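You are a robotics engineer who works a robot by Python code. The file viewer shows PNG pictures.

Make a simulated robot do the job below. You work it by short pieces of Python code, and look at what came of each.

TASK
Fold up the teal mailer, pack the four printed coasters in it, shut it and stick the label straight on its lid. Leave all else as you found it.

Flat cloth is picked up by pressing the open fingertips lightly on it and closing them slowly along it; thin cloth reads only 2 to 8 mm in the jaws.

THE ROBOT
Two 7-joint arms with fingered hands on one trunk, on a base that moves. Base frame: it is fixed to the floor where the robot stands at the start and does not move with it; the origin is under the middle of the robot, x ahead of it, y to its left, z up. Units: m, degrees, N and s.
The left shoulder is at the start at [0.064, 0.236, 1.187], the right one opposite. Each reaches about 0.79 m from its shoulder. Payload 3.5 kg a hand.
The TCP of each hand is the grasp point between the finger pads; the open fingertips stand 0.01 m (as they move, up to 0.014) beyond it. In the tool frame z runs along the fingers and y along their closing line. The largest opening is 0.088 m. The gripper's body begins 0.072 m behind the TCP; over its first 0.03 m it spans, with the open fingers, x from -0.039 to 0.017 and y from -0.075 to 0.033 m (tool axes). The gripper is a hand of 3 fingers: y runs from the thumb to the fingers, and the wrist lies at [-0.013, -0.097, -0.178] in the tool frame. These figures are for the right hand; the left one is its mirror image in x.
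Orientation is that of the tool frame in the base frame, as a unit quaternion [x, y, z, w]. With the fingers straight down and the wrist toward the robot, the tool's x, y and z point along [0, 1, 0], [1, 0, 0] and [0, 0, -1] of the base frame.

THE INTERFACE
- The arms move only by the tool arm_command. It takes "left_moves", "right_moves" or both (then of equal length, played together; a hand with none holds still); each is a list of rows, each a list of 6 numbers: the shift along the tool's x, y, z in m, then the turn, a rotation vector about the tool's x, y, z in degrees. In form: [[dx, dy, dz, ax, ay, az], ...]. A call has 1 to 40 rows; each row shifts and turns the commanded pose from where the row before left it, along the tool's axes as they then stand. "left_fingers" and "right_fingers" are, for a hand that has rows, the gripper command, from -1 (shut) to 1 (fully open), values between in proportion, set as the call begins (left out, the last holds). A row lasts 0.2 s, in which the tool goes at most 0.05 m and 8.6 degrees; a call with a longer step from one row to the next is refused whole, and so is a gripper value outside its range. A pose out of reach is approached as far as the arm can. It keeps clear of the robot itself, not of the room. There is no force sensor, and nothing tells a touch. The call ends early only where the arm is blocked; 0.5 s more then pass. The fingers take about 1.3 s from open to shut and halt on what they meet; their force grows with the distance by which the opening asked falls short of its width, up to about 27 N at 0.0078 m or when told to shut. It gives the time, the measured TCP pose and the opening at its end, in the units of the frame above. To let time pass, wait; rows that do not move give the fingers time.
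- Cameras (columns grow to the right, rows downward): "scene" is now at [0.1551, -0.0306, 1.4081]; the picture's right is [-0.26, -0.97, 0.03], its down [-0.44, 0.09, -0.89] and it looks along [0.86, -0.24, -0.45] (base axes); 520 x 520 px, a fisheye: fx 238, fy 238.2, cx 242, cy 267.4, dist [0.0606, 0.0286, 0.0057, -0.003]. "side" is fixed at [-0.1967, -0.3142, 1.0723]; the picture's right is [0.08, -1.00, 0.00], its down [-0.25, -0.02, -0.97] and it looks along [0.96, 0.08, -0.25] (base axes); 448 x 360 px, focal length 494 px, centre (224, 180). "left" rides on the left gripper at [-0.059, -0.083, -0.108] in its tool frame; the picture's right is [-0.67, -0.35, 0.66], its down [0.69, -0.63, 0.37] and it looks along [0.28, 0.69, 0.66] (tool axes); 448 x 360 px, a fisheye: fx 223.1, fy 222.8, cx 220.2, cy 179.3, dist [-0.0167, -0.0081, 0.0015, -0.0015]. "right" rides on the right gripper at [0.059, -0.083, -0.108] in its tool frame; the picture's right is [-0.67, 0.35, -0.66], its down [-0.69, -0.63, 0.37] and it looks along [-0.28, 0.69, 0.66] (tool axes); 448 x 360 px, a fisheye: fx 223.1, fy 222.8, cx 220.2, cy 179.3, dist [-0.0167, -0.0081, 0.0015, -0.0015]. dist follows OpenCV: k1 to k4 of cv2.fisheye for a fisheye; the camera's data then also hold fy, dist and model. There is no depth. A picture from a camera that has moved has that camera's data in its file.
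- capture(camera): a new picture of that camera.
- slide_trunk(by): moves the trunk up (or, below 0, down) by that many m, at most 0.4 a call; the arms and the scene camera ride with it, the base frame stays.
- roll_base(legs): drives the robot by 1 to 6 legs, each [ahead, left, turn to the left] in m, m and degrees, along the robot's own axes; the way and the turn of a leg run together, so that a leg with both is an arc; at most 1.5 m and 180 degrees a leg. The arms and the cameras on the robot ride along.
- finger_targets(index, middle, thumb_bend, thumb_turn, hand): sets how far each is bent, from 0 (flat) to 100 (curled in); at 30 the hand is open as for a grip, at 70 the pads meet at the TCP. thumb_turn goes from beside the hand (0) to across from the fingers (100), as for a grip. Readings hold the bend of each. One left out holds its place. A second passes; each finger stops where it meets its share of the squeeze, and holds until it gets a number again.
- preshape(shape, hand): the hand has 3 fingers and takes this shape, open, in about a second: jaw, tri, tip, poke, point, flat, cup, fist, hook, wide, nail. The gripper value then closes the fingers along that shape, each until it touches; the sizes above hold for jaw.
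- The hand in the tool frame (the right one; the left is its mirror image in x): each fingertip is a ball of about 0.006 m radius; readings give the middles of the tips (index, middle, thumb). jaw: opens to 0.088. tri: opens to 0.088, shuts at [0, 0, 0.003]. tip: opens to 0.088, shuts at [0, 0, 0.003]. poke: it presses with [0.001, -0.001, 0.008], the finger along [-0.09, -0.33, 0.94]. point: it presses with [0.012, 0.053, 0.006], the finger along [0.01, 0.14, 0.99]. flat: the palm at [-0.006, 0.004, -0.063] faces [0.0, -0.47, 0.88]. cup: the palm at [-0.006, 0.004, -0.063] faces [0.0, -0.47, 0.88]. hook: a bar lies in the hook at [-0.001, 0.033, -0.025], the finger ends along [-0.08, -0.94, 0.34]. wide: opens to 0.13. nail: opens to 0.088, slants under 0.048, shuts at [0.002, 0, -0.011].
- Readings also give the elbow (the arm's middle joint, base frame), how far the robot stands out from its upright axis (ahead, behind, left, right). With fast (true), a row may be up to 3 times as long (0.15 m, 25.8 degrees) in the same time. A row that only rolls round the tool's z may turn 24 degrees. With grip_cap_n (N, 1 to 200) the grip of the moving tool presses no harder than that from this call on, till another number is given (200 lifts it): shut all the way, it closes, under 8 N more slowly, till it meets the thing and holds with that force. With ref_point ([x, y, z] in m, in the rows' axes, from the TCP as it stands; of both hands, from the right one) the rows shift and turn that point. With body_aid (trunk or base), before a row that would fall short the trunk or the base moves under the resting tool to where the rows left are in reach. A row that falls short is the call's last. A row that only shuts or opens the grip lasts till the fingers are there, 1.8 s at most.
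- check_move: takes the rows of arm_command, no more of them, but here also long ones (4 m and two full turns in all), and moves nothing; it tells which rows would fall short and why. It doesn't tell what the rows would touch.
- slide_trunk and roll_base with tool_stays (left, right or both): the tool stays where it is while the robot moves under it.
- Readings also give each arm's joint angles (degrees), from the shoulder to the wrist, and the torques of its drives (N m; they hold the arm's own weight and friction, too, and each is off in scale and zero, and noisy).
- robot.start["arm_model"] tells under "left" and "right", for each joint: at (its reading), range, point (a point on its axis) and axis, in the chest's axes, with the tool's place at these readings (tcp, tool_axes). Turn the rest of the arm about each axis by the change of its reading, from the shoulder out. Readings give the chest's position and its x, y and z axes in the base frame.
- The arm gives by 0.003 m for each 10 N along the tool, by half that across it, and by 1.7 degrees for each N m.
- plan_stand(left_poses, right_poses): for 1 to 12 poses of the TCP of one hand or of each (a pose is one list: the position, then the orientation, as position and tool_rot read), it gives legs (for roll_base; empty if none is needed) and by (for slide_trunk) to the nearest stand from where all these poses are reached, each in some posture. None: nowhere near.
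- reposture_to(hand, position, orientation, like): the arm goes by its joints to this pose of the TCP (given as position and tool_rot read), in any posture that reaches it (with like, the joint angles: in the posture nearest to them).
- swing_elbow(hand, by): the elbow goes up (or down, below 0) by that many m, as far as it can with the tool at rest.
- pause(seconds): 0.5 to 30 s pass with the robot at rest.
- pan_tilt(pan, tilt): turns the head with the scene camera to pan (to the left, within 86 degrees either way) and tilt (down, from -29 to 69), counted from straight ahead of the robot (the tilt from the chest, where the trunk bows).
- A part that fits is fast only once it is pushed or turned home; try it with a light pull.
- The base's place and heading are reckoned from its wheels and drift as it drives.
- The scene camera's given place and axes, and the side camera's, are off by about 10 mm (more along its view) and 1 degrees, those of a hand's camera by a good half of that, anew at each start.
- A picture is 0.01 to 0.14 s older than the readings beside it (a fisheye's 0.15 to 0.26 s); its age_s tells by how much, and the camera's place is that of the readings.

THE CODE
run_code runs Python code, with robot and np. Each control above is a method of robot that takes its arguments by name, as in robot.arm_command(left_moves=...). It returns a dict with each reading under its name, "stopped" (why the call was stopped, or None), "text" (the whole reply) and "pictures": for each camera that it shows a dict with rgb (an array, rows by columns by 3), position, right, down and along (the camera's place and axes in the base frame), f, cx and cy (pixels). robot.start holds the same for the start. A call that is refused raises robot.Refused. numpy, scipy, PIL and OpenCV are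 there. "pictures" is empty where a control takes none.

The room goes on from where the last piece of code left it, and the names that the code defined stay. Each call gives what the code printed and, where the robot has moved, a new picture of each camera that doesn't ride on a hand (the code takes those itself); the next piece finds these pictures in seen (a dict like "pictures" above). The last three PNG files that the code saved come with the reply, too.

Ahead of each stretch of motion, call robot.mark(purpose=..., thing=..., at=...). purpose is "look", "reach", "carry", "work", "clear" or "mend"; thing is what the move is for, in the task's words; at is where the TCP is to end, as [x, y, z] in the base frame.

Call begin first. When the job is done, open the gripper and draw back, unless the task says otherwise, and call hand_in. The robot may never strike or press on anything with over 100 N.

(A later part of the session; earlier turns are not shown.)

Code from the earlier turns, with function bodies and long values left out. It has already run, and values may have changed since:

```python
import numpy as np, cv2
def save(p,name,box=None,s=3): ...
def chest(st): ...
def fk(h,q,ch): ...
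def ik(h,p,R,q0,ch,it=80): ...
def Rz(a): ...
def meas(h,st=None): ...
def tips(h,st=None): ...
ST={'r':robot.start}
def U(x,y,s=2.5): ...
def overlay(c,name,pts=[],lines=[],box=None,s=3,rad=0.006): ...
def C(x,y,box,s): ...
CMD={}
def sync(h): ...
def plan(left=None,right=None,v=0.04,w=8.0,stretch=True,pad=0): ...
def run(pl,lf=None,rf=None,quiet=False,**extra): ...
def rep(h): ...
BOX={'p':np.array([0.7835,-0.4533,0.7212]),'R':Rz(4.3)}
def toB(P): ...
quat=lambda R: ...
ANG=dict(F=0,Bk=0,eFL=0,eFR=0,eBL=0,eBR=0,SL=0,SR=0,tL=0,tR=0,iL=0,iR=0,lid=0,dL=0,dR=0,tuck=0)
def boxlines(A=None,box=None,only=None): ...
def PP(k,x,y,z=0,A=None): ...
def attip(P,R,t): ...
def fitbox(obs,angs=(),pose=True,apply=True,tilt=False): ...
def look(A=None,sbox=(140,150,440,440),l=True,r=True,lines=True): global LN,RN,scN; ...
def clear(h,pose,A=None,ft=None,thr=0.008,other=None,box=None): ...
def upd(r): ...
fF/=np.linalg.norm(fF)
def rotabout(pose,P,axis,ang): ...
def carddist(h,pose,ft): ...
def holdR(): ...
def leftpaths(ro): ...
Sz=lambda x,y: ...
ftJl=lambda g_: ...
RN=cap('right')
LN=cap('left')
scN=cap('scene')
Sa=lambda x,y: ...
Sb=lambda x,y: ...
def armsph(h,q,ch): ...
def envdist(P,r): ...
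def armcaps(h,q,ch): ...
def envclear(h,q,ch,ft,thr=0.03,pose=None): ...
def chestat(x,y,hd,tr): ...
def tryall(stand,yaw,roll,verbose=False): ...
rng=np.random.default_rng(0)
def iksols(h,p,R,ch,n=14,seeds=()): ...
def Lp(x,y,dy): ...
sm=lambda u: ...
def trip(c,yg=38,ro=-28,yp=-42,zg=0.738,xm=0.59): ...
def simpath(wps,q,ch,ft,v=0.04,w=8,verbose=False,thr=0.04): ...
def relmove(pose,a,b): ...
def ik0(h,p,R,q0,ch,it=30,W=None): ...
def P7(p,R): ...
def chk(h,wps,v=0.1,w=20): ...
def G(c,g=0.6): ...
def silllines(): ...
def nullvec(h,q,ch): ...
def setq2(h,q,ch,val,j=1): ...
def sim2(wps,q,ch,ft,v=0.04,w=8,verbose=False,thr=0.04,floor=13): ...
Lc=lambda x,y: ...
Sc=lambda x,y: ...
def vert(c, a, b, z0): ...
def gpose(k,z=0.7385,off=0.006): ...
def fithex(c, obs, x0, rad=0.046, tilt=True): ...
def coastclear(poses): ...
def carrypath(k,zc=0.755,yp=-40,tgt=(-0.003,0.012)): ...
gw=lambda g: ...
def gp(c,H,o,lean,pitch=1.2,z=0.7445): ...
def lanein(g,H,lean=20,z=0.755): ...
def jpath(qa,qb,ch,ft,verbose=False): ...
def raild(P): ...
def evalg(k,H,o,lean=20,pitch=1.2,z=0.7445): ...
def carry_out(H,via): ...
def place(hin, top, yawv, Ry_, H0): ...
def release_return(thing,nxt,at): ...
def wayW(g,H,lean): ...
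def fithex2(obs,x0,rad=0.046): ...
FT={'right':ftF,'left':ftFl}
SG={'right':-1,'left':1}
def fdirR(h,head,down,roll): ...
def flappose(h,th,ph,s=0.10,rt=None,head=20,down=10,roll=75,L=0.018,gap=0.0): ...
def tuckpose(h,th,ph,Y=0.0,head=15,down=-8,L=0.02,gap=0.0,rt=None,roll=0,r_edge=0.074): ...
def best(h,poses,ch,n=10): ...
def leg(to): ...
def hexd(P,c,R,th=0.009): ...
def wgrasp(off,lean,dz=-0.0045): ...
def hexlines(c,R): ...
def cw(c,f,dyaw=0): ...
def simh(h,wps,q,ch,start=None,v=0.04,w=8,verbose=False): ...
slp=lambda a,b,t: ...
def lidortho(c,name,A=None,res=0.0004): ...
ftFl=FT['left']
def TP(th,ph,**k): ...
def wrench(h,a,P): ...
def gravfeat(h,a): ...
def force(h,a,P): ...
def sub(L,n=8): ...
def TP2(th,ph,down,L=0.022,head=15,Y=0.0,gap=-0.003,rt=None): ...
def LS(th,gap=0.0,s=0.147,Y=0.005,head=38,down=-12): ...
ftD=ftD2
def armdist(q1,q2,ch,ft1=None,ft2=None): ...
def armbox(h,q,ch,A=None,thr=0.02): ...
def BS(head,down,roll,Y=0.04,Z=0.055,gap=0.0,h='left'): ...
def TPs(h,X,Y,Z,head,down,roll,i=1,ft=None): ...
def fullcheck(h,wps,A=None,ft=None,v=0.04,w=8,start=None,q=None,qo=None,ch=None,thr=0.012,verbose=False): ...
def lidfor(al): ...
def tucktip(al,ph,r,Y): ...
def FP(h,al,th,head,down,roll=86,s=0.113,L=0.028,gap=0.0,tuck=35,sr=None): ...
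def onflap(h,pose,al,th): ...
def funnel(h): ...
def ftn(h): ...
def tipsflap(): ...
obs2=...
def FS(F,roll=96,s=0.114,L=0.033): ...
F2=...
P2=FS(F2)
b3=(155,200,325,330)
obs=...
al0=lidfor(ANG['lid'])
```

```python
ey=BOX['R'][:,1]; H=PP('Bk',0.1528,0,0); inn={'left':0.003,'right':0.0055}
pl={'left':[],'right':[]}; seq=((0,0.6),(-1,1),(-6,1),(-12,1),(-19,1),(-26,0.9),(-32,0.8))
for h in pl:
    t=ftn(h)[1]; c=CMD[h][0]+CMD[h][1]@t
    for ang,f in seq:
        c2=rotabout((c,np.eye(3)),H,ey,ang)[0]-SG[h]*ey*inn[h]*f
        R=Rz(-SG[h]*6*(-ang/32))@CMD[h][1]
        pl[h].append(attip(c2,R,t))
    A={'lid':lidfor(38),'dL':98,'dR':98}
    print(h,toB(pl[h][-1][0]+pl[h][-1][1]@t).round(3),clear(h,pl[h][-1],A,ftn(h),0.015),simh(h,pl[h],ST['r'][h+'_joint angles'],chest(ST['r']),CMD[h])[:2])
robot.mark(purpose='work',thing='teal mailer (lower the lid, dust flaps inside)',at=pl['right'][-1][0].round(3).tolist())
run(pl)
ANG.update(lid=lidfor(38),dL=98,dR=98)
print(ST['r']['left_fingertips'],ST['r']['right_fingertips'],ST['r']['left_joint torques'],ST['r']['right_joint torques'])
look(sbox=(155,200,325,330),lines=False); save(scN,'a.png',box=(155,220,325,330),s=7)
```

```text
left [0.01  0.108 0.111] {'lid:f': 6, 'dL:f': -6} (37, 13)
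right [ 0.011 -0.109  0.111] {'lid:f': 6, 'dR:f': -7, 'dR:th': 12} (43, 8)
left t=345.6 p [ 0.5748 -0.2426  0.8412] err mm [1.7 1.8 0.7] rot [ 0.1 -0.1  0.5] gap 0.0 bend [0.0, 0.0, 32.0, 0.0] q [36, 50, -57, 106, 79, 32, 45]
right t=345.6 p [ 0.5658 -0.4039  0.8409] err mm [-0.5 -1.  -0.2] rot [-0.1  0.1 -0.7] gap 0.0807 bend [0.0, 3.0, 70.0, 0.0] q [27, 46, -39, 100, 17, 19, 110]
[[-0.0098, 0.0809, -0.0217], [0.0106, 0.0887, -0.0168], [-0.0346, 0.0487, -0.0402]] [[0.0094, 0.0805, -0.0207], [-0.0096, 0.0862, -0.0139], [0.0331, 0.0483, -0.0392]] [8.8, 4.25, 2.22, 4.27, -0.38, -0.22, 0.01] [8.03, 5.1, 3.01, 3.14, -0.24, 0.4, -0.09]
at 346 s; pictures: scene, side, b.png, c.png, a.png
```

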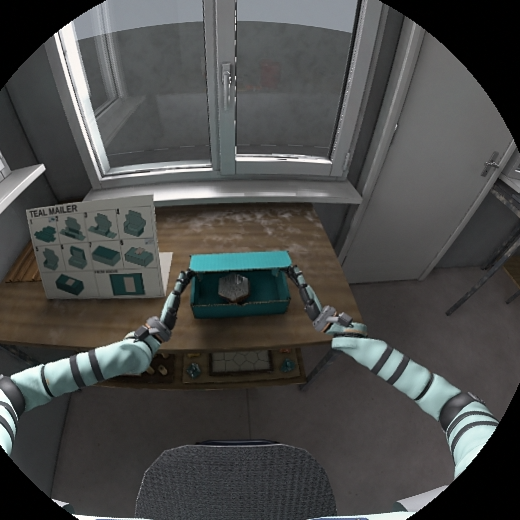

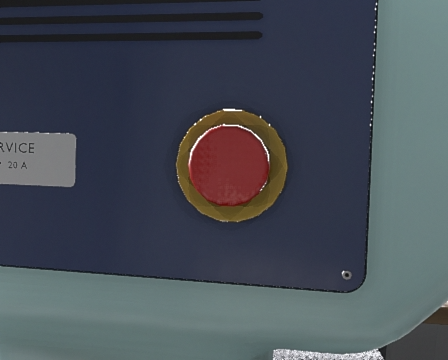

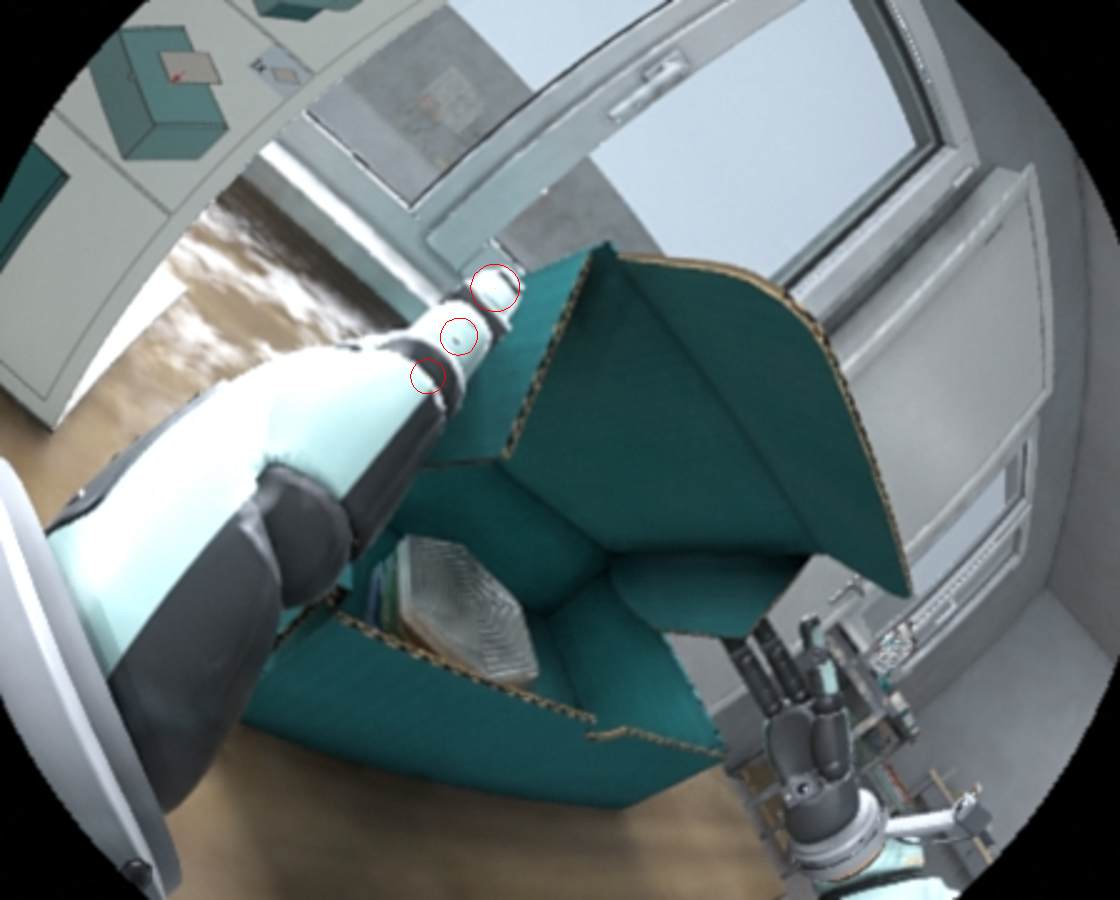

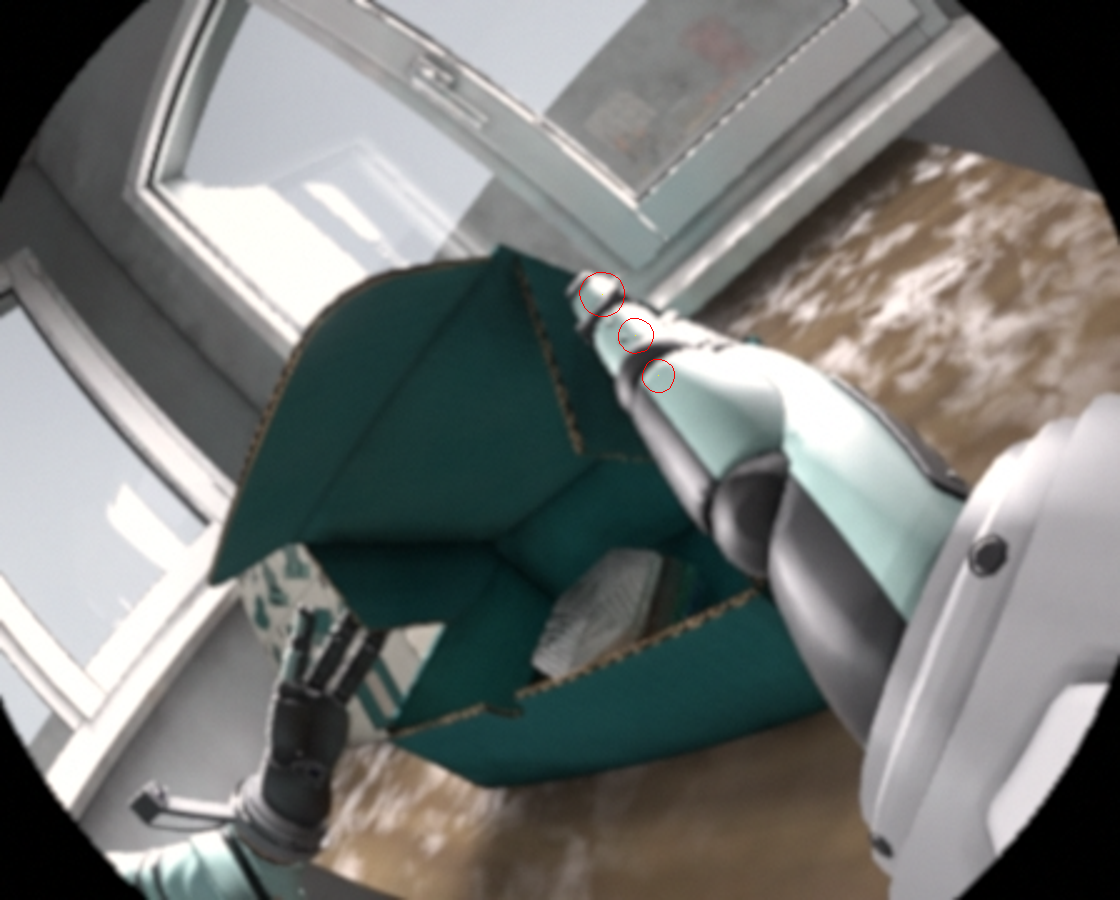

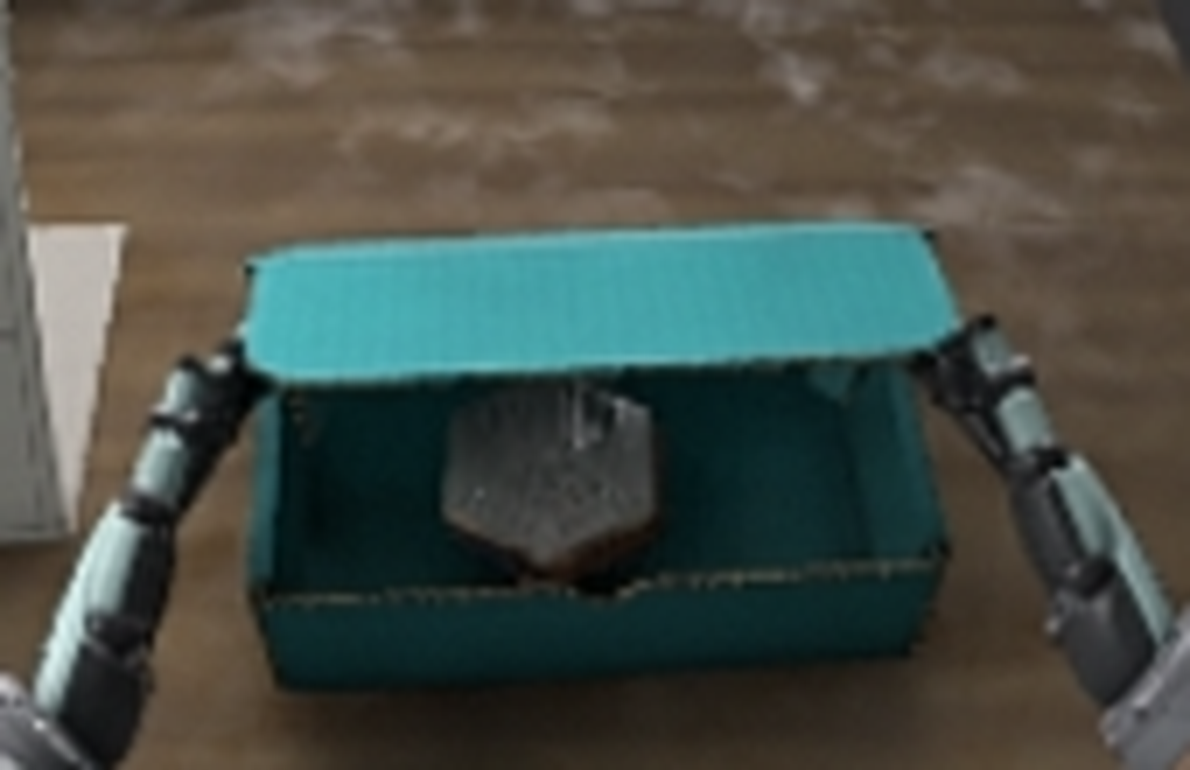

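```python
b3=(155,220,325,330)
obs=[(LN,'dR1',U(748,636)),(LN,'dRr',U(808,556)),(LN,'liR',U(822,553)),(LN,'liL',U(607,241)),(LN,'dLr',U(591,253)),(LN,'dL1',U(507,458)),(LN,'FL',U(339,614)),(LN,'FR',U(724,757)),(LN,'bRn',U(622,809)),(LN,'bLn',U(243,722)),
(RN,'dL1',U(364,630)),(RN,'dLr',U(304,546)),(RN,'liL',U(291,543)),(RN,'liR',U(502,244)),(RN,'dRr',U(518,256)),(RN,'dR1',U(579,453)),(RN,'FL',U(388,737)),(RN,'bLn',U(482,787)),(RN,'FR',U(757,592)),
(scN,'FL',C(256,603,b3,7)),(scN,'FR',C(948,556,b3,7)),(scN,'bLn',C(277,690,b3,7)),(scN,'bRn',C(911,652,b3,7)),(scN,'liL',C(248,266,b3,7)),(scN,'liR',C(932,232,b3,7)),(scN,'tcL',C(256,368,b3,7)),(scN,'tcR',C(948,338,b3,7))]
fitbox(obs,angs=('F','Bk','lid','tuck','dL','dR')); al0=lidfor(ANG['lid']); print('alpha',al0); tipsflap()
look(sbox=b3)
```

```text
pose [ 0.6555 -0.3277 -2.5153] {'F': np.float64(85.1), 'Bk': np.float64(83.5), 'lid': np.float64(52.2), 'tuck': np.float64(31.1), 'dL': np.float64(106.3), 'dR': np.float64(113.5)} res [ -2.5   0.1   1.5  -0.3   0.    1.7   1.1   4.9  -0.1   0.2  -0.3   0.   -2.8   0.3   1.1   0.    0.4   1.1 -12.1  -2.1   1.7  -0.3  -0.6  -0.8
   0.6   1.1  -1.3   2.2  -0.6  -2.7  -0.   -3.2  -0.7   1.1   2.1   2.6   1.7  -4.1  -0.   -0.6  -1.4   0.6   1.1   0.3  -0.5   0.5   0.1  -1.1
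  -1.2  -0.7  -0.3   0.3  -0.6  -0.3]
alpha 44.32758762179558
left [array([ 0.108,  0.025, -0.012]), array([ 0.088,  0.034, -0.008]), array([ 0.149,  0.03 , -0.031])] {'lid:f': 19, 'dL:f': 0}
right [array([ 0.109,  0.026, -0.013]), array([ 0.091,  0.036, -0.009]), array([ 0.149,  0.029, -0.033])] {'dR:f': 0}
at 346 s; pictures: a.png, b.png, c.png
```

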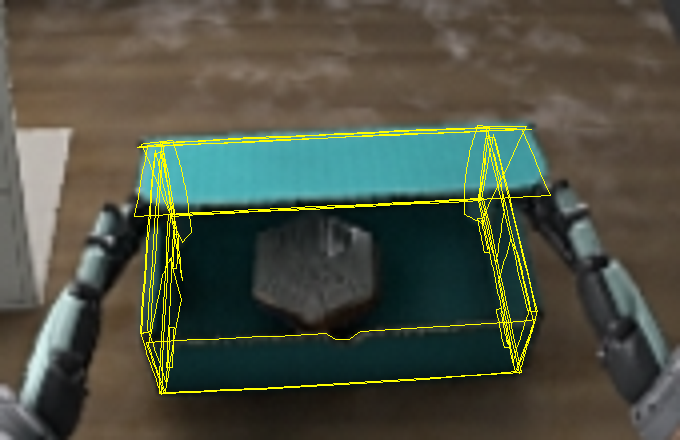

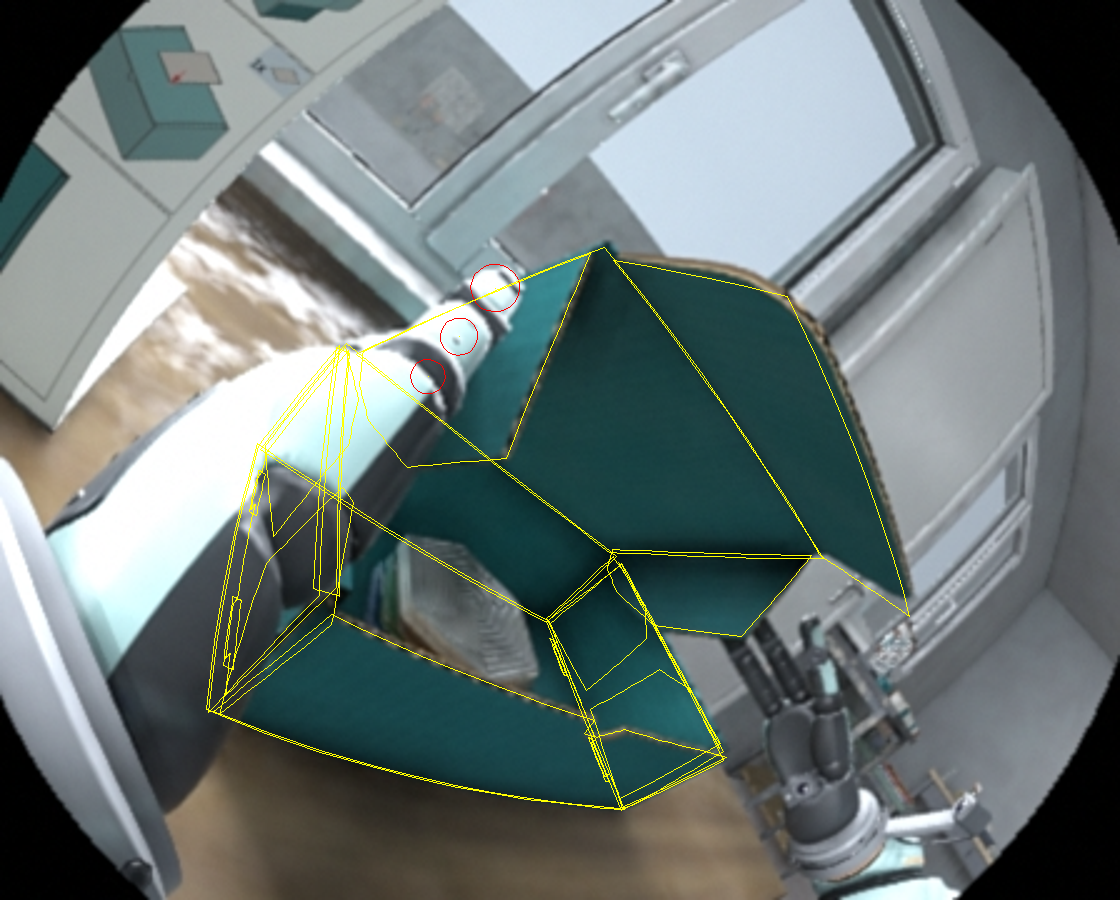

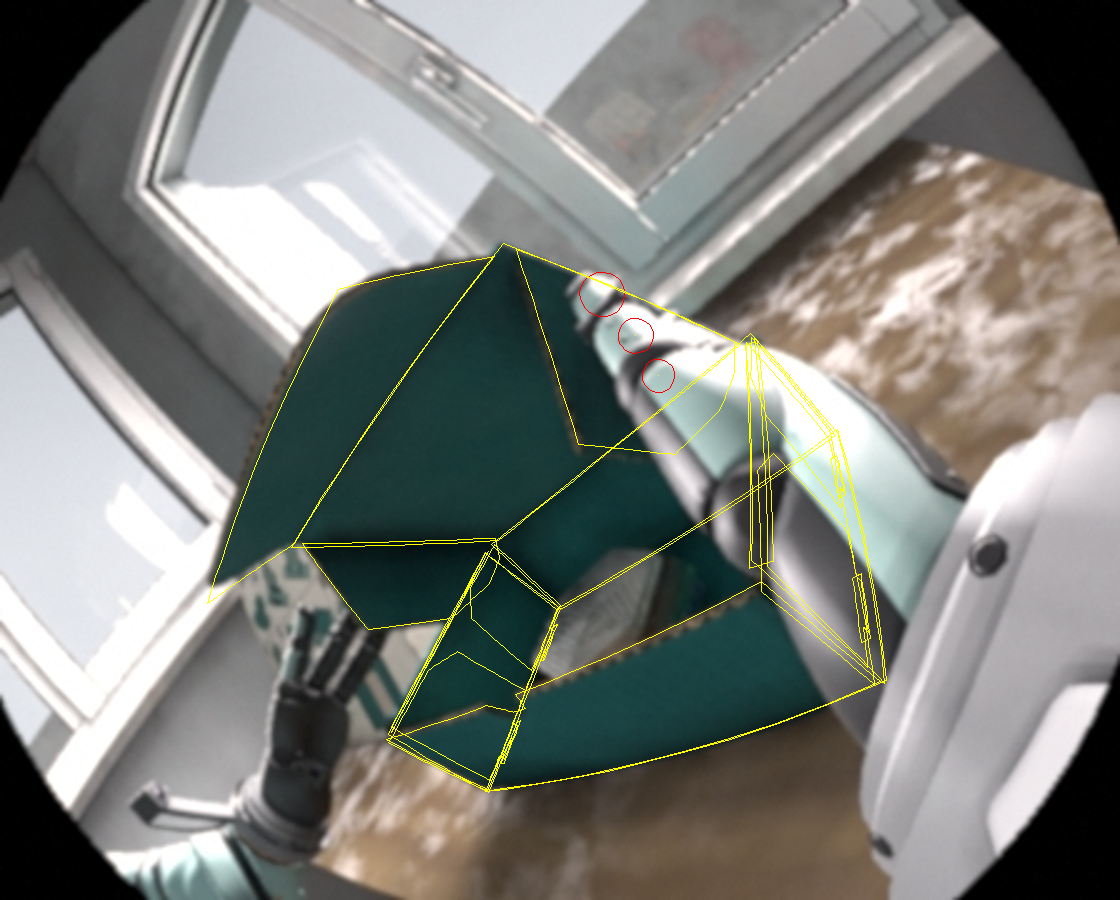

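```python
ch=chest(ST['r']); qL=np.array(ST['r']['left_joint angles']); qR=np.array(ST['r']['right_joint angles'])
ey=BOX['R'][:,1]; ex=BOX['R'][:,0]; H=PP('Bk',0.1528,0,0)
low={}; rel={}
for h in ('left','right'):
    t=ftn(h)[1]; c=CMD[h][0]+CMD[h][1]@t
    c2=rotabout((c,np.eye(3)),H,ey,-6)[0]+SG[h]*ey*0.001; low[h]=attip(c2,CMD[h][1],t); rel[h]=(low[h][0]+SG[h]*ey*0.026+np.array([0,0,0.003]),low[h][1])
    print(h,toB(c2).round(3))
A0={'lid':lidfor(44),'dL':88,'dR':88}
ANG.update(dL=88,dR=88)
pS=BS(10,64,85,Y=0.03,gap=0.006)
for h1,r1,h2,r2,h3,r3 in [(22,90,25,85,18,85),(25,85,33,76,24,80),(25,80,35,65,25,72),(20,95,15,92,10,88),(30,90,42,85,28,85)]:
    w=[low['left'],rel['left'],TPs('left',0.035,0.14,0.15,h1,8,r1),TPs('left',0.085,0.11,0.15,h2,30,r2),TPs('left',0.108,0.05,0.105,h3,54,r3),pS]
    print((h1,r1,h2,r2,h3,r3),end=' '); Q=fullcheck('left',w,A=A0,v=0.04,w=8)
```

```text
left [-0.003  0.108  0.099]
right [-0.005 -0.104  0.101]
(22, 90, 25, 85, 18, 85) left rows 11 margin -36 jump 25 qend [ 119   20 -144   59  200  -29   76] arms (144, 'th', 'f', 10) {'Bk:f': (6, 10), 'lid:f': (6, 10)}
(25, 85, 33, 76, 24, 80) left rows 13 margin -2 jump 22 qend [ 113   26 -127   59  166  -29   98] arms (144, 'th', 'f', 12) {'Bk:f': (6, 12), 'lid:f': (6, 12)}
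(25, 80, 35, 65, 25, 72) left rows 15 margin -4 jump 22 qend [ 113   25 -128   59  168  -29   97] arms (144, 'th', 'f', 14) {'Bk:f': (6, 14), 'lid:f': (6, 14)}
(20, 95, 15, 92, 10, 88) left rows 10 margin -70 jump 28 qend [ 122   12 -160   58  234  -34   60] arms (144, 'th', 'f', 9) {'Bk:f': (6, 9), 'lid:f': (6, 9)}
(30, 90, 42, 85, 28, 85) left rows 13 margin -47 jump 23 qend [ 123   10 -164   58   42   36  219] arms (144, 'th', 'f', 12) {'Bk:f': (6, 12), 'lid:f': (6, 12)}
at 346 s; pictures: none, as the robot has not moved
```

```python
import time
t0=time.time(); out=[]; cache={}
for it in range(260):
    hf=rng.choice([10,20,30,40]); df=rng.choice([56,60,64]); rf_=rng.choice([70,85,95])
    key=(hf,df,rf_)
    if key not in cache:
        p=BS(hf,df,rf_,Y=0.03,gap=0.006); c={k:v for k,v in clear('left',p,A0,ftFl,0.008).items() if not k.endswith(':f')}
        cache[key]=None if c or carddist('left',p,ftFl)<30 else p
    p=cache[key]
    if p is None: continue
    h1,h2,h3=rng.uniform(15,45),rng.uniform(15,50),rng.uniform(10,45); r1,r2,r3=rng.uniform(70,96),rng.uniform(50,95),rng.uniform(60,95); d1,d2=rng.uniform(0,15),rng.uniform(18,38)
    w=[low['left'],rel['left'],TPs('left',0.035,0.14,0.15,h1,d1,r1),TPs('left',0.085,0.11,0.155,h2,d2,r2),TPs('left',0.108,0.05,0.105,h3,df-9,r3),p]
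    mg,jm,Q=simh('left',w,qL,ch,CMD['left'],0.04,8)
    out.append((mg,len(Q),jm,key,np.round([h1,d1,r1,h2,d2,r2,h3,r3]).astype(int).tolist(),Q[-1].round().astype(int).tolist()))
    if time.time()-t0>100: break
out.sort(key=lambda x:-(min(x[0],25)-1.5*x[1]-0.4*x[2]))
for o in out[:12]: print(o)
print([k for k,v in cache.items() if v is not None])
```

```text
(32, 12, 15, (np.int64(30), np.int64(56), np.int64(95)), [26, 10, 96, 36, 33, 90, 28, 74], [93, 38, -91, 64, 132, -37, 97])
(25, 12, 16, (np.int64(30), np.int64(60), np.int64(95)), [25, 2, 81, 33, 20, 92, 27, 79], [96, 35, -94, 59, 139, -42, 97])
(37, 13, 14, (np.int64(30), np.int64(56), np.int64(85)), [33, 4, 71, 26, 35, 75, 28, 77], [85, 35, -73, 61, 118, -53, 98])
(38, 13, 17, (np.int64(30), np.int64(56), np.int64(70)), [33, 3, 84, 27, 26, 90, 13, 78], [83, 32, -65, 58, 115, -66, 89])
(24, 13, 17, (np.int64(40), np.int64(64), np.int64(95)), [31, 1, 91, 30, 20, 79, 14, 67], [91, 30, -80, 46, 140, -65, 91])
(29, 14, 16, (np.int64(30), np.int64(56), np.int64(95)), [29, 10, 75, 42, 27, 87, 32, 72], [92, 38, -88, 64, 129, -38, 99])
(39, 13, 20, (np.int64(30), np.int64(56), np.int64(95)), [45, 7, 91, 25, 25, 85, 17, 74], [88, 37, -82, 64, 123, -42, 102])
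(26, 14, 17, (np.int64(10), np.int64(64), np.int64(70)), [35, 5, 85, 20, 37, 57, 21, 80], [103, 29, -104, 54, 138, -49, 104])
(37, 13, 21, (np.int64(20), np.int64(60), np.int64(85)), [41, 14, 85, 23, 26, 83, 18, 70], [93, 35, -88, 62, 121, -46, 111])
(39, 12, 25, (np.int64(30), np.int64(56), np.int64(85)), [36, 1, 90, 23, 27, 84, 18, 83], [78, 32, -57, 61, 107, -64, 102])
(34, 15, 16, (np.int64(30), np.int64(64), np.int64(95)), [30, 10, 76, 40, 30, 64, 14, 70], [88, 32, -74, 54, 124, -59, 108])
(30, 15, 16, (np.int64(30), np.int64(64), np.int64(70)), [29, 9, 81, 38, 25, 56, 19, 69], [93, 28, -80, 45, 134, -71, 86])
[(np.int64(40), np.int64(60), np.int64(70)), (np.int64(30), np.int64(60), np.int64(85)), (np.int64(20), np.int64(64), np.int64(95)), (np.int64(30), np.int64(56), np.int64(85)), (np.int64(10), np.int64(64), np.int64(70)), (np.int64(30), np.int64(60), np.int64(70)), (np.int64(40), np.int64(56), np.int64(95)), (np.int64(10), np.int64(64), np.int64(85)), (np.int64(30), np.int64(56), np.int64(95)), (np.int64(10), np.int64(56), np.int64(85)), (np.int64(40), np.int64(64), np.int64(70)), (np.int64(10), np.int64(60), np.int64(70)), (np.int64(40), np.int64(64), np.int64(95)), (np.int64(40), np.int64(56), np.int64(85)), (np.int64(10), np.int64(60), np.int64(95)), (np.int64(30), np.int64(64), np.int64(85)), (np.int64(20), np.int64(64), np.int64(70)), (np.int64(30), np.int64(60), np.int64(95)), (np.int64(40), np.int64(56), np.int64(70)), (np.int64(20), np.int64(56), np.int64(70)), (np.int64(20), np.int64(56), np.int64(85)), (np.int64(30), np.int64(64), np.int64(95)), (np.int64(20), np.int64(60), np.int64(70)), (np.int64(30), np.int64(64), np.int64(70)), (np.int64(10), np.int64(64), np.int64(95)), (np.int64(20), np.int64(60), np.int64(85)), (np.int64(40), np.int64(64), np.int64(85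)), (np.int64(10), np.int64(60), np.int64(85)), (np.int64(30), np.int64(56), np.int64(70)), (np.int64(20), np.int64(60), np.int64(95)), (np.int64(20), np.int64(64), np.int64(85)), (np.int64(40), np.int64(60), np.int64(85)), (np.int64(20), np.int64(56), np.int64(95)), (np.int64(40), np.int64(60), np.int64(95)), (np.int64(10), np.int64(56), np.int64(70))]
at 346 s; pictures: none, as the robot has not moved
```

```python
pS=BS(30,57,80,Y=0.02,gap=0.005); print(toB(pS[0]+pS[1]@ftFl[1]))
for dh in (-4,0,4):
    wl=[low['left'],rel['left'],TPs('left',0.035,0.14,0.15,32+dh,5,80),TPs('left',0.085,0.105,0.155,28+dh,29,80),TPs('left',0.110,0.045,0.105,25+dh,48,78),pS]
    Q=fullcheck('left',wl,A=A0,v=0.04,w=8)
wl=[low['left'],rel['left'],TPs('left',0.035,0.14,0.15,32,5,80),TPs('left',0.085,0.105,0.155,28,29,80),TPs('left',0.110,0.045,0.105,25,48,78),pS]
preT=TPs('right',-0.062,-0.002,0.232,0,-25,90)
wr=[low['right'],rel['right'],TPs('right',-0.03,-0.142,0.17,14,-12,94),TPs('right',-0.055,-0.115,0.232,8,-20,92),preT]
Q=fullcheck('right',wr,A=A0,v=0.04,w=8,verbose=True); print(clear('right',preT,{'lid':lidfor(50)},ftD,0.03),clear('right',preT,{'lid':lidfor(40)},ftD,0.05))
```

```text
[0.1055 0.02   0.055 ]
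left rows 11 margin -17 jump 22 qend [ 109   29 -125   58  181  -37   60] arms (135, 'th', 'f', 10) {'Bk:f': (5, 10), 'lid:f': (5, 10), 'lid:palm': (11, 10)}
left rows 11 margin 37 jump 15 qend [ 87  33 -75  58 121 -56  94] arms (135, 'th', 'f', 10) {'Bk:f': (5, 10), 'lid:f': (5, 10), 'lid:palm': (11, 10)}
left rows 11 margin -15 jump 18 qend [ 120   14 -160   57   40   45  187] arms (135, 'th', 'f', 10) {'Bk:f': (5, 10), 'lid:f': (5, 10), 'lid:palm': (11, 10)}
0 [-0.003 -0.132  0.104] [ 27  50 -40  97  16  26 111]
1 [-0.018 -0.138  0.142] [ 20  48 -32 106  18  20 106]
2 [-0.034 -0.138  0.18 ] [ 15  43 -26 113  18  14 102]
3 [-0.048 -0.123  0.214] [ 13  36 -22 119  17   7  98]
4 [-0.056 -0.1    0.232] [ 12  27 -22 121  13   2  94]
5 [-0.058 -0.067  0.232] [ 11  18 -24 120   9   0  89]
6 [-0.06  -0.035  0.232] [ 11   9 -26 118   4   0  84]
7 [-0.062 -0.002  0.232] [ 10   1 -28 114  -2   2  78]
right rows 8 margin 23 jump 9 qend [ 10   1 -28 114  -2   2  78] arms (137, 'th', 'palm', 7) {'dR:f': (10, 0)}
{'tuck:f': 3} {'tuck:f': 21, 'tuck:palm': 27}
at 346 s; pictures: none, as the robot has not moved
```

```python
def jointpath(h,q0,q1,A=None,ft=None,n=16,ch=None,verbose=True,thr=0.02):
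    ch=ch or chest(ST['r']); ft=FT[h] if ft is None else ft; out={}
    for i,t in enumerate(np.linspace(0,1,n)):
        q=np.array(q0)*(1-t)+np.array(q1)*t; p=fk(h,q,ch)[:2]
        d=dict(clear(h,p,A,ft,thr)); d.update(envclear(h,q,ch,ft,0.04,p)); d.update(armbox(h,q,ch,A,thr))
        for k,x in d.items():
            if k not in out or x<out[k][0]: out[k]=(x,i)
        if verbose and i%2==0: print(i,toB(p[0]+p[1]@ft[1]).round(3))
    print(out)
upL=TPs('left',0.0,0.142,0.135,22,-2,94)
q0=simh('left',[low['left'],rel['left'],upL],qL,ch,CMD['left'])[2][-1]; print(q0.round())
preS=(pS[0]+BOX['R']@np.array([0.004,0.005,0.04]),pS[1])
for seed in ([87,33,-75,58,121,-56,94],[70,30,-50,65,100,-70,100]):
    q1=ik(  'left',*preS,np.array(seed,float),ch)[0]; print(q1.round(),fk('left',q1,ch)[2][3].round(2))
    jointpath('left',q0,q1,A={'lid':lidfor(48)})
```

```text
[ 37.  61. -56. 112.  83.  27.  51.]
[ 90.  36. -74.  60. 123. -61.  97.] [0.48 0.   1.06]
0 [-0.     0.142  0.135]
2 [0.028 0.113 0.107]
4 [0.051 0.087 0.085]
6 [0.07  0.065 0.068]
8 [0.084 0.048 0.059]
10 [0.095 0.036 0.058]
12 [0.103 0.028 0.066]
14 [0.108 0.025 0.083]
{'lid:f': (-9, 8), 'dL:f': (-9, 5), 'dL:th': (-12, 5), 'lid:th': (-12, 9), 'eBL:f': (7, 5), 'tL:f': (9, 5), 'iL:f': (9, 5), 'dL:palm': (-13, 8), 'SL:f': (15, 4), 'SL:palm': (16, 5), 'tL:palm': (13, 5), 'iL:palm': (13, 5), 'Bk:f': (-7, 10), 'lid:palm': (-11, 9), 'tuck:cam': (16, 8), 'eBL:palm': (19, 7), 'lid:cam': (14, 9), 'dL:ring': (-12, 11), 'lid:ring': (-12, 11), 'tuck:ring': (-1, 11), 'dL:cam': (15, 9), 'lid:wrist': (10, 11), 'dL:wrist': (12, 11), 'tuck:wrist': (15, 11)}
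[ 79.  29. -48.  60. 105. -77. 104.] [ 0.47 -0.01  1.  ]
0 [-0.     0.142  0.135]
2 [0.032 0.113 0.119]
4 [0.06  0.089 0.105]
6 [0.084 0.069 0.093]
8 [0.101 0.053 0.086]
10 [0.112 0.04  0.082]
12 [0.116 0.031 0.084]
14 [0.113 0.026 0.09 ]
{'lid:f': (-9, 5), 'dL:f': (-9, 5), 'lid:th': (-12, 7), 'dL:th': (-12, 6), 'dL:palm': (-13, 7), 'lid:palm': (-13, 7), 'Bk:f': (11, 7), 'lid:ring': (0, 10), 'dL:ring': (0, 10), 'tuck:ring': (7, 11)}
at 346 s; pictures: none, as the robot has not moved
```

```python
upL=TPs('left',0.015,0.148,0.19,24,0,94)
q0=simh('left',[low['left'],rel['left'],upL],qL,ch,CMD['left'])[2][-1]; print(q0.round())
preS=(pS[0]+BOX['R']@np.array([0.006,0.008,0.085]),pS[1])
q1=ik('left',*preS,np.array([76,32,-52,65,105,-72,100],float),ch)[0]; print(q1.round(),fk('left',q1,ch)[2][3].round(2))
jointpath('left',q0,q1,A={'lid':lidfor(50)})
preT=TPs('right',-0.062,-0.002,0.238,0,-25,90)
wr=[low['right']+(0.007,),rel['right']+(0.015,),TPs('right',-0.03,-0.144,0.175,14,-12,94),TPs('right',-0.055,-0.118,0.238,8,-20,92),preT]
wl=[low['left']+(0.007,),rel['left']+(0.015,),upL]
pl=plan(left=wl,right=wr,v=0.04,w=8,stretch=False); print(len(pl['left']))
robot.mark(purpose='reach',thing='teal mailer (tuck flap)',at=preT[0].round(3).tolist())
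run(pl)
ANG['lid']=lidfor(42)
look(sbox=b3)
```

```text
[ 43.  68. -54. 117.  97.  20.  50.]
[ 84.  32. -50.  61. 111. -79. 107.] [ 0.48 -0.    1.03]
0 [0.015 0.148 0.19 ]
2 [0.043 0.12  0.176]
4 [0.067 0.095 0.163]
6 [0.087 0.073 0.152]
8 [0.102 0.056 0.143]
10 [0.112 0.042 0.137]
12 [0.116 0.033 0.134]
14 [0.114 0.029 0.137]
{'lid:f': (11, 5), 'lid:th': (12, 4), 'lid:palm': (7, 5), 'tuck:th': (14, 5), 'dL:f': (11, 5), 'dL:th': (14, 5), 'dL:palm': (7, 5)}
10
left t=349.4 p [ 0.5897 -0.1962  0.923 ] err mm [ 0.6  2.1 -2.1] rot [ 0.1 -0.2  0.1] gap 0.0 bend [0.0, 0.0, 32.0, 0.0] q [42, 68, -54, 117, 96, 20, 51]
right t=349.4 p [ 0.5245 -0.2666  0.9368] err mm [-3.6  1.6 -1.7] rot [-0.   0.   0.1] gap 0.0807 bend [0.0, 0.0, 70.0, 0.0] q [9, 0, -28, 116, 0, 0, 76]
at 349 s; pictures: scene, side, a.png, b.png, c.png
```

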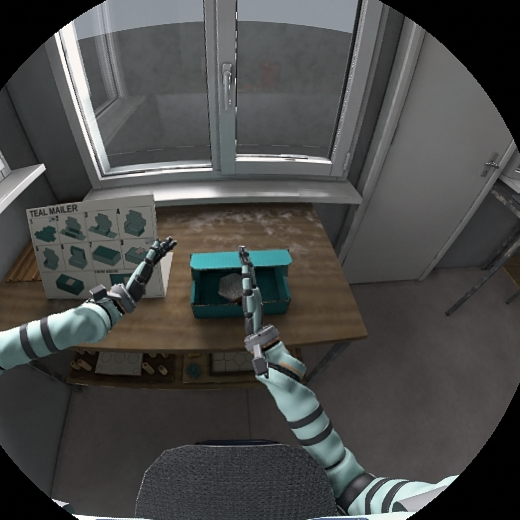

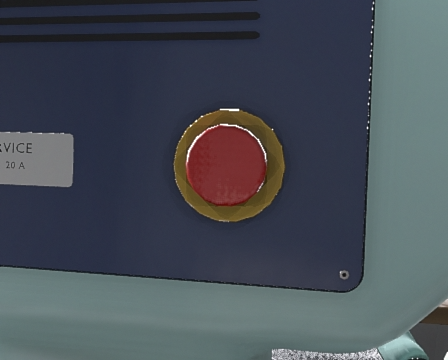

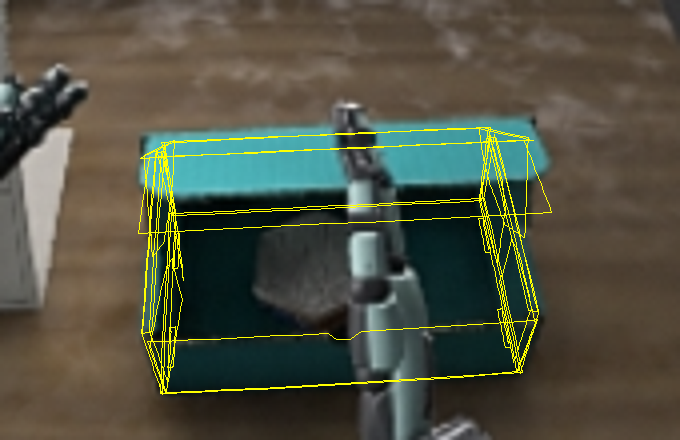

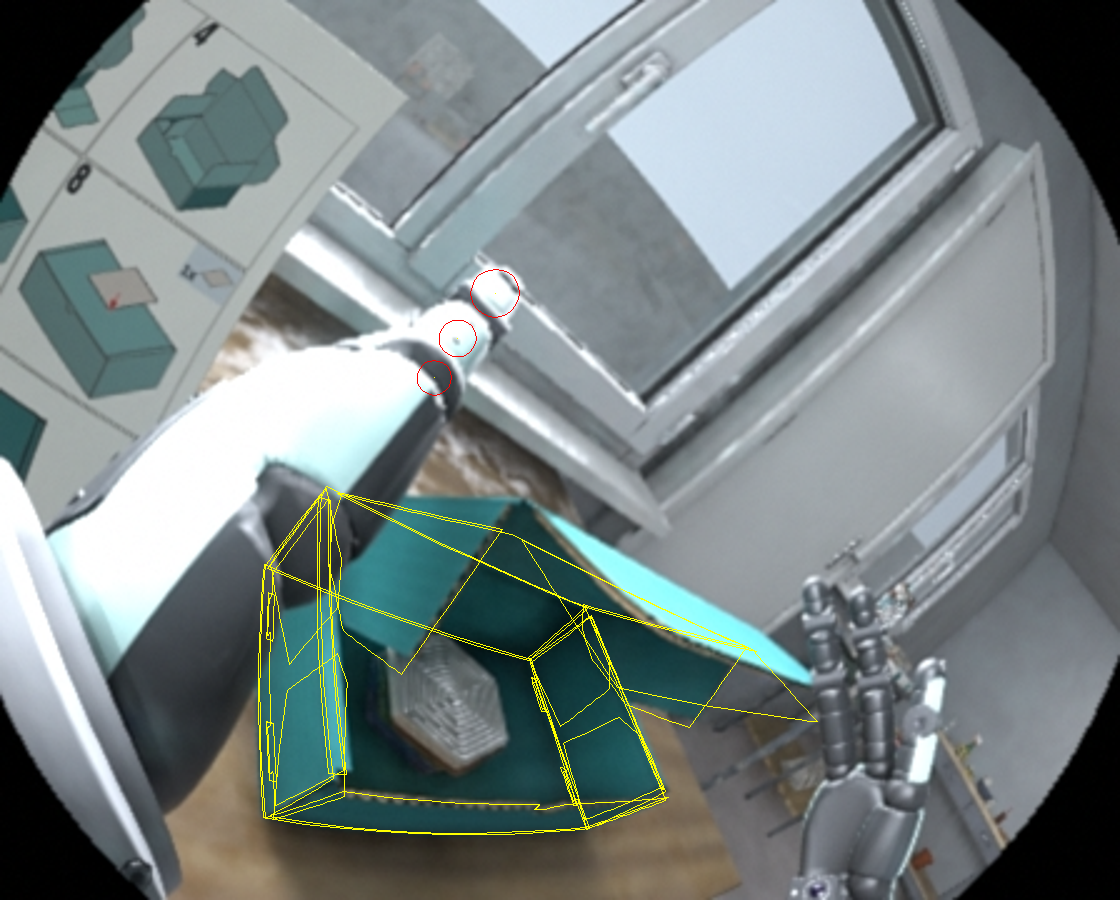

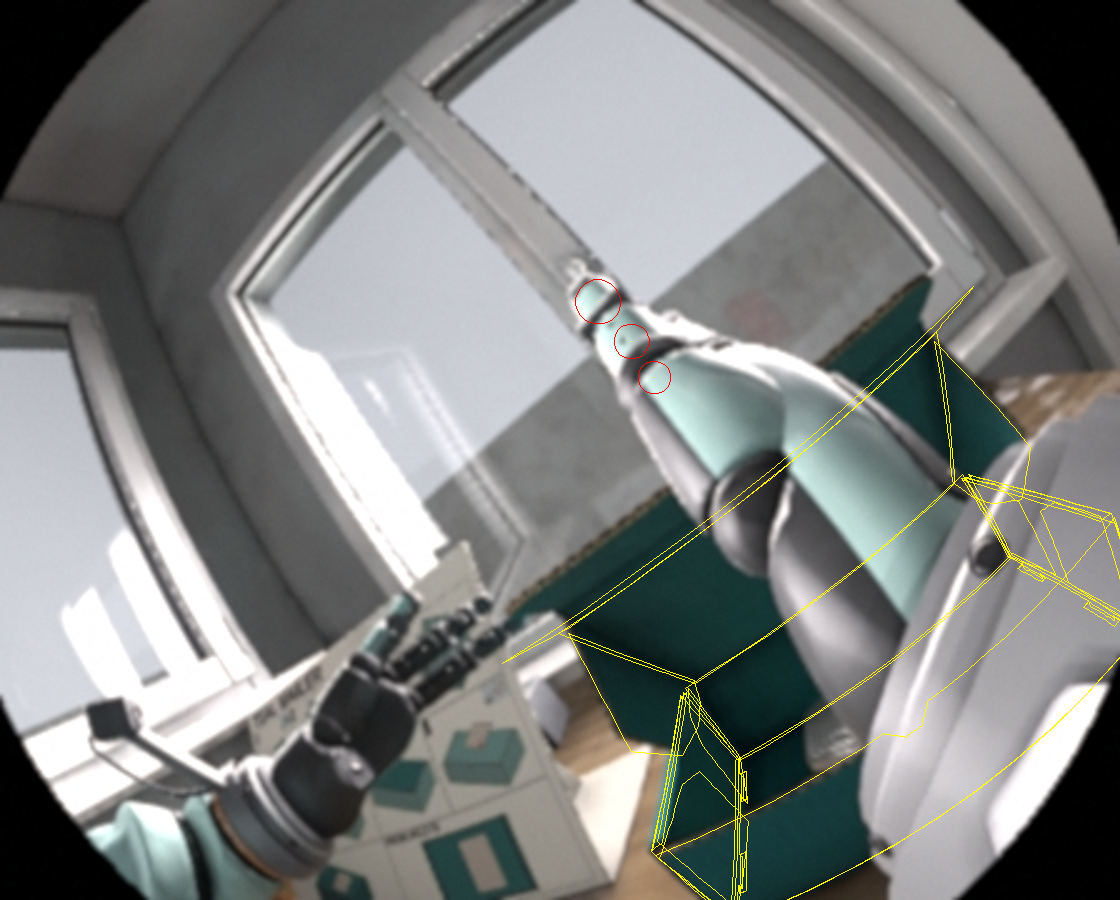

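```python
obs=[(LN,'liL',U(524,497)),(LN,'dLr',U(513,504)),(LN,'dL1',U(414,654)),(LN,'dR1',U(693,722)),(LN,'FR',U(668,797)),(LN,'FL',U(345,793)),(LN,'bRn',U(590,829)),
(RN,'dL1',U(628,741)),(RN,'dLr',U(566,617)),(RN,'FL',U(652,855)),(RN,'hL',U(690,683)),
(scN,'liL',C(139,137,b3,4)),(scN,'liR',C(536,117,b3,4)),(scN,'tcL',C(145,193,b3,4)),(scN,'tcR',C(545,171,b3,4)),(scN,'bLn',C(160,394,b3,4)),(scN,'bRn',C(523,374,b3,4))]
fitbox(obs,angs=('F','Bk','lid','tuck')); al0=lidfor(ANG['lid']); print('alpha',al0)
print(clear('right',meas('right'),None,ftn('right'),0.03))
ch=chest(ST['r']); qL=np.array(ST['r']['left_joint angles'])
pS=BS(30,59,80,Y=0.02,gap=0.004); print(clear('left',pS,None,ftFl,0.02))
preS=(pS[0]+BOX['R']@np.array([0.008,0.010,0.10]),pS[1])
q1=ik('left',*preS,np.array([76,32,-50,65,105,-75,100],float),ch)[0]; print(q1.round(),fk('left',q1,ch)[2][3].round(2))
jointpath('left',qL,q1)
look(sbox=b3)
```

```text
pose [ 0.656  -0.3288 -2.7068] {'F': np.float64(84.2), 'Bk': np.float64(82.1), 'lid': np.float64(52.6), 'tuck': np.float64(25.7)} res [ 0.4  4.6 -1.  -0.4 -0.3 -0.2  1.3 -2.   0.4  0.7 -0.1 -0.3 -0.7  0.4 -1.  -2.6  0.5  0.2  2.   0.  -1.2  1.   1.6  0.6 -1.6  1.5  0.5 -0.6 -0.6
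  0.4  1.3 -0.  -0.7 -0. ]
alpha 45.2867031173537
{'tuck:f': 13}
{'Bk:f': 4, 'lid:f': 4, 'lid:palm': 11}
[ 87.  30. -49.  57. 113. -85. 108.] [ 0.48 -0.01  1.04]
0 [0.013 0.155 0.19 ]
2 [0.045 0.127 0.177]
4 [0.073 0.102 0.165]
6 [0.096 0.08  0.155]
8 [0.112 0.062 0.148]
10 [0.121 0.048 0.145]
12 [0.123 0.037 0.145]
14 [0.118 0.031 0.15 ]
{}
at 349 s; pictures: a.png, b.png, c.png
```

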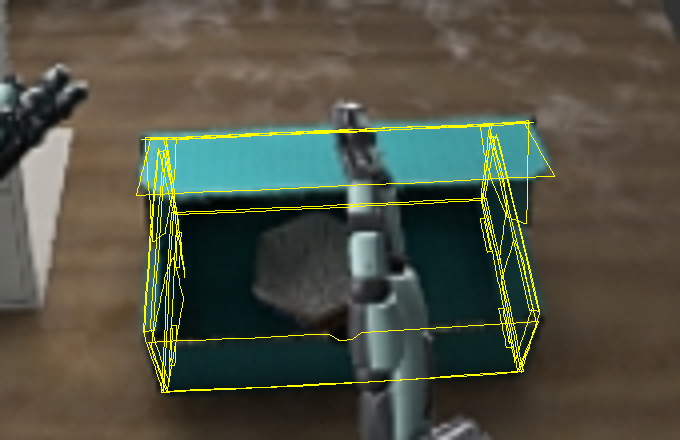

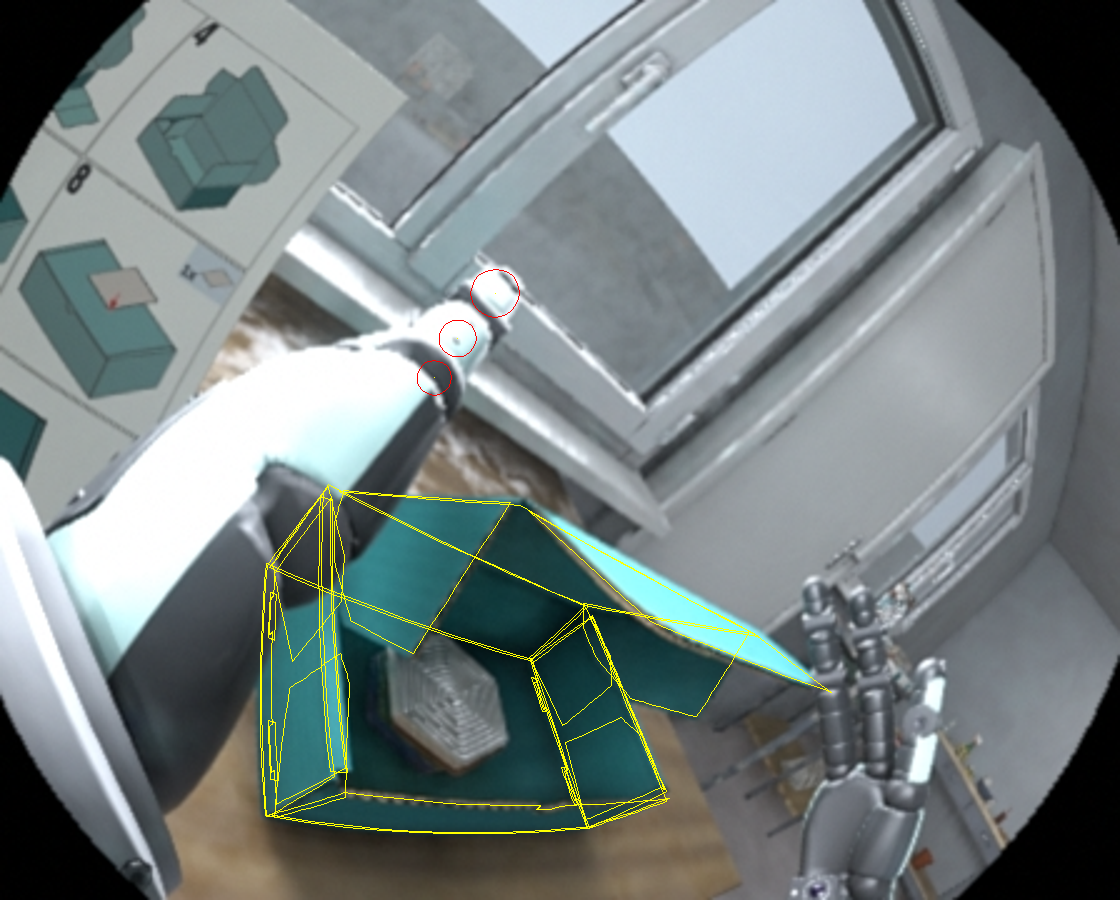

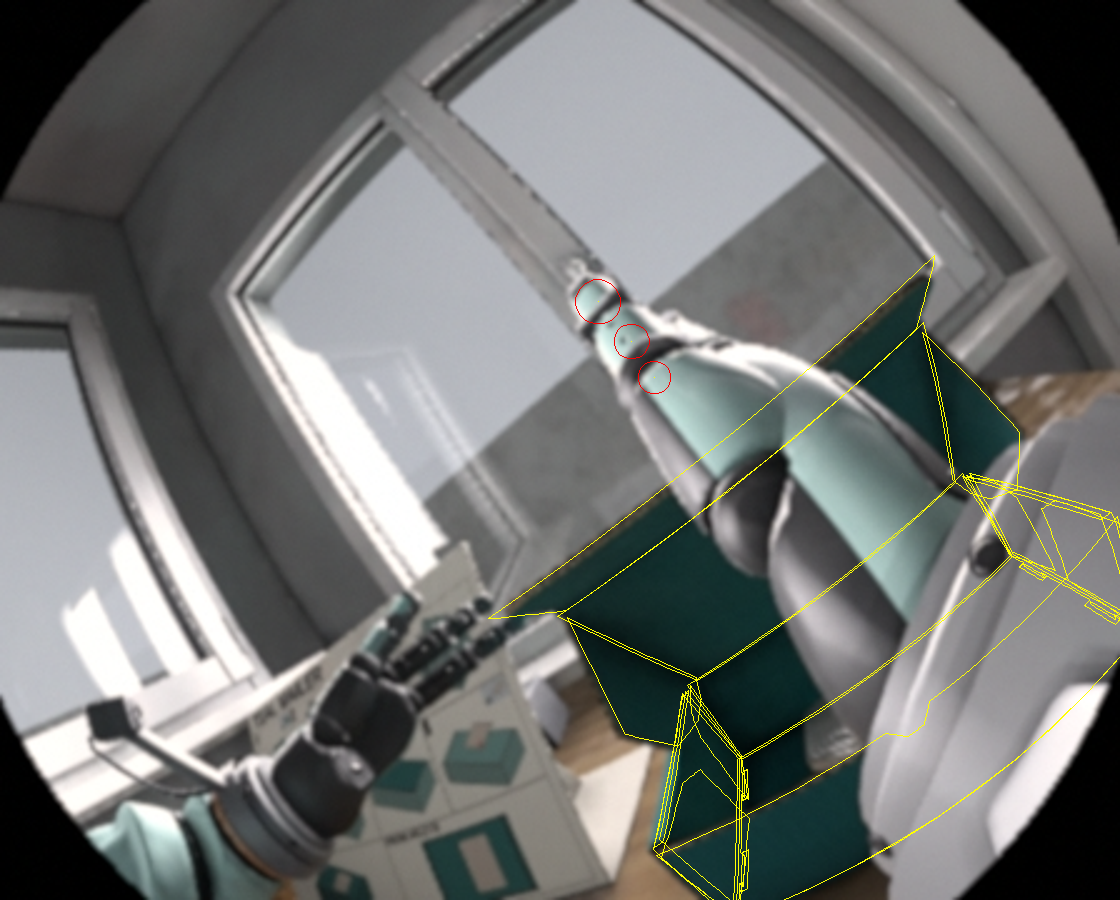

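```python
robot.mark(purpose='reach',thing='teal mailer (back wall, as a stop)',at=pS[0].round(3).tolist())
r=robot.reposture_to(hand='left',position=preS[0].tolist(),orientation=list(map(float,quat(preS[1]))),like=q1.tolist()); upd(r); print(r['stopped']); sync('left'); rep('left')
CMD['left']=preS if np.linalg.norm(meas('left')[0]-preS[0])<0.005 else CMD['left']
print(toB(tips('left')[1]).round(3))
look(sbox=b3,r=False)
```

```text
None
left t=351.6 p [ 0.7101 -0.3321  0.9379] err mm [0. 0. 0.] rot [0. 0. 0.] gap 0.0 bend [0.0, 0.0, 32.0, 0.0] q [87, 31, -48, 58, 113, -85, 109]
[0.114 0.03  0.155]
at 352 s; pictures: scene, side, a.png, b.png
```

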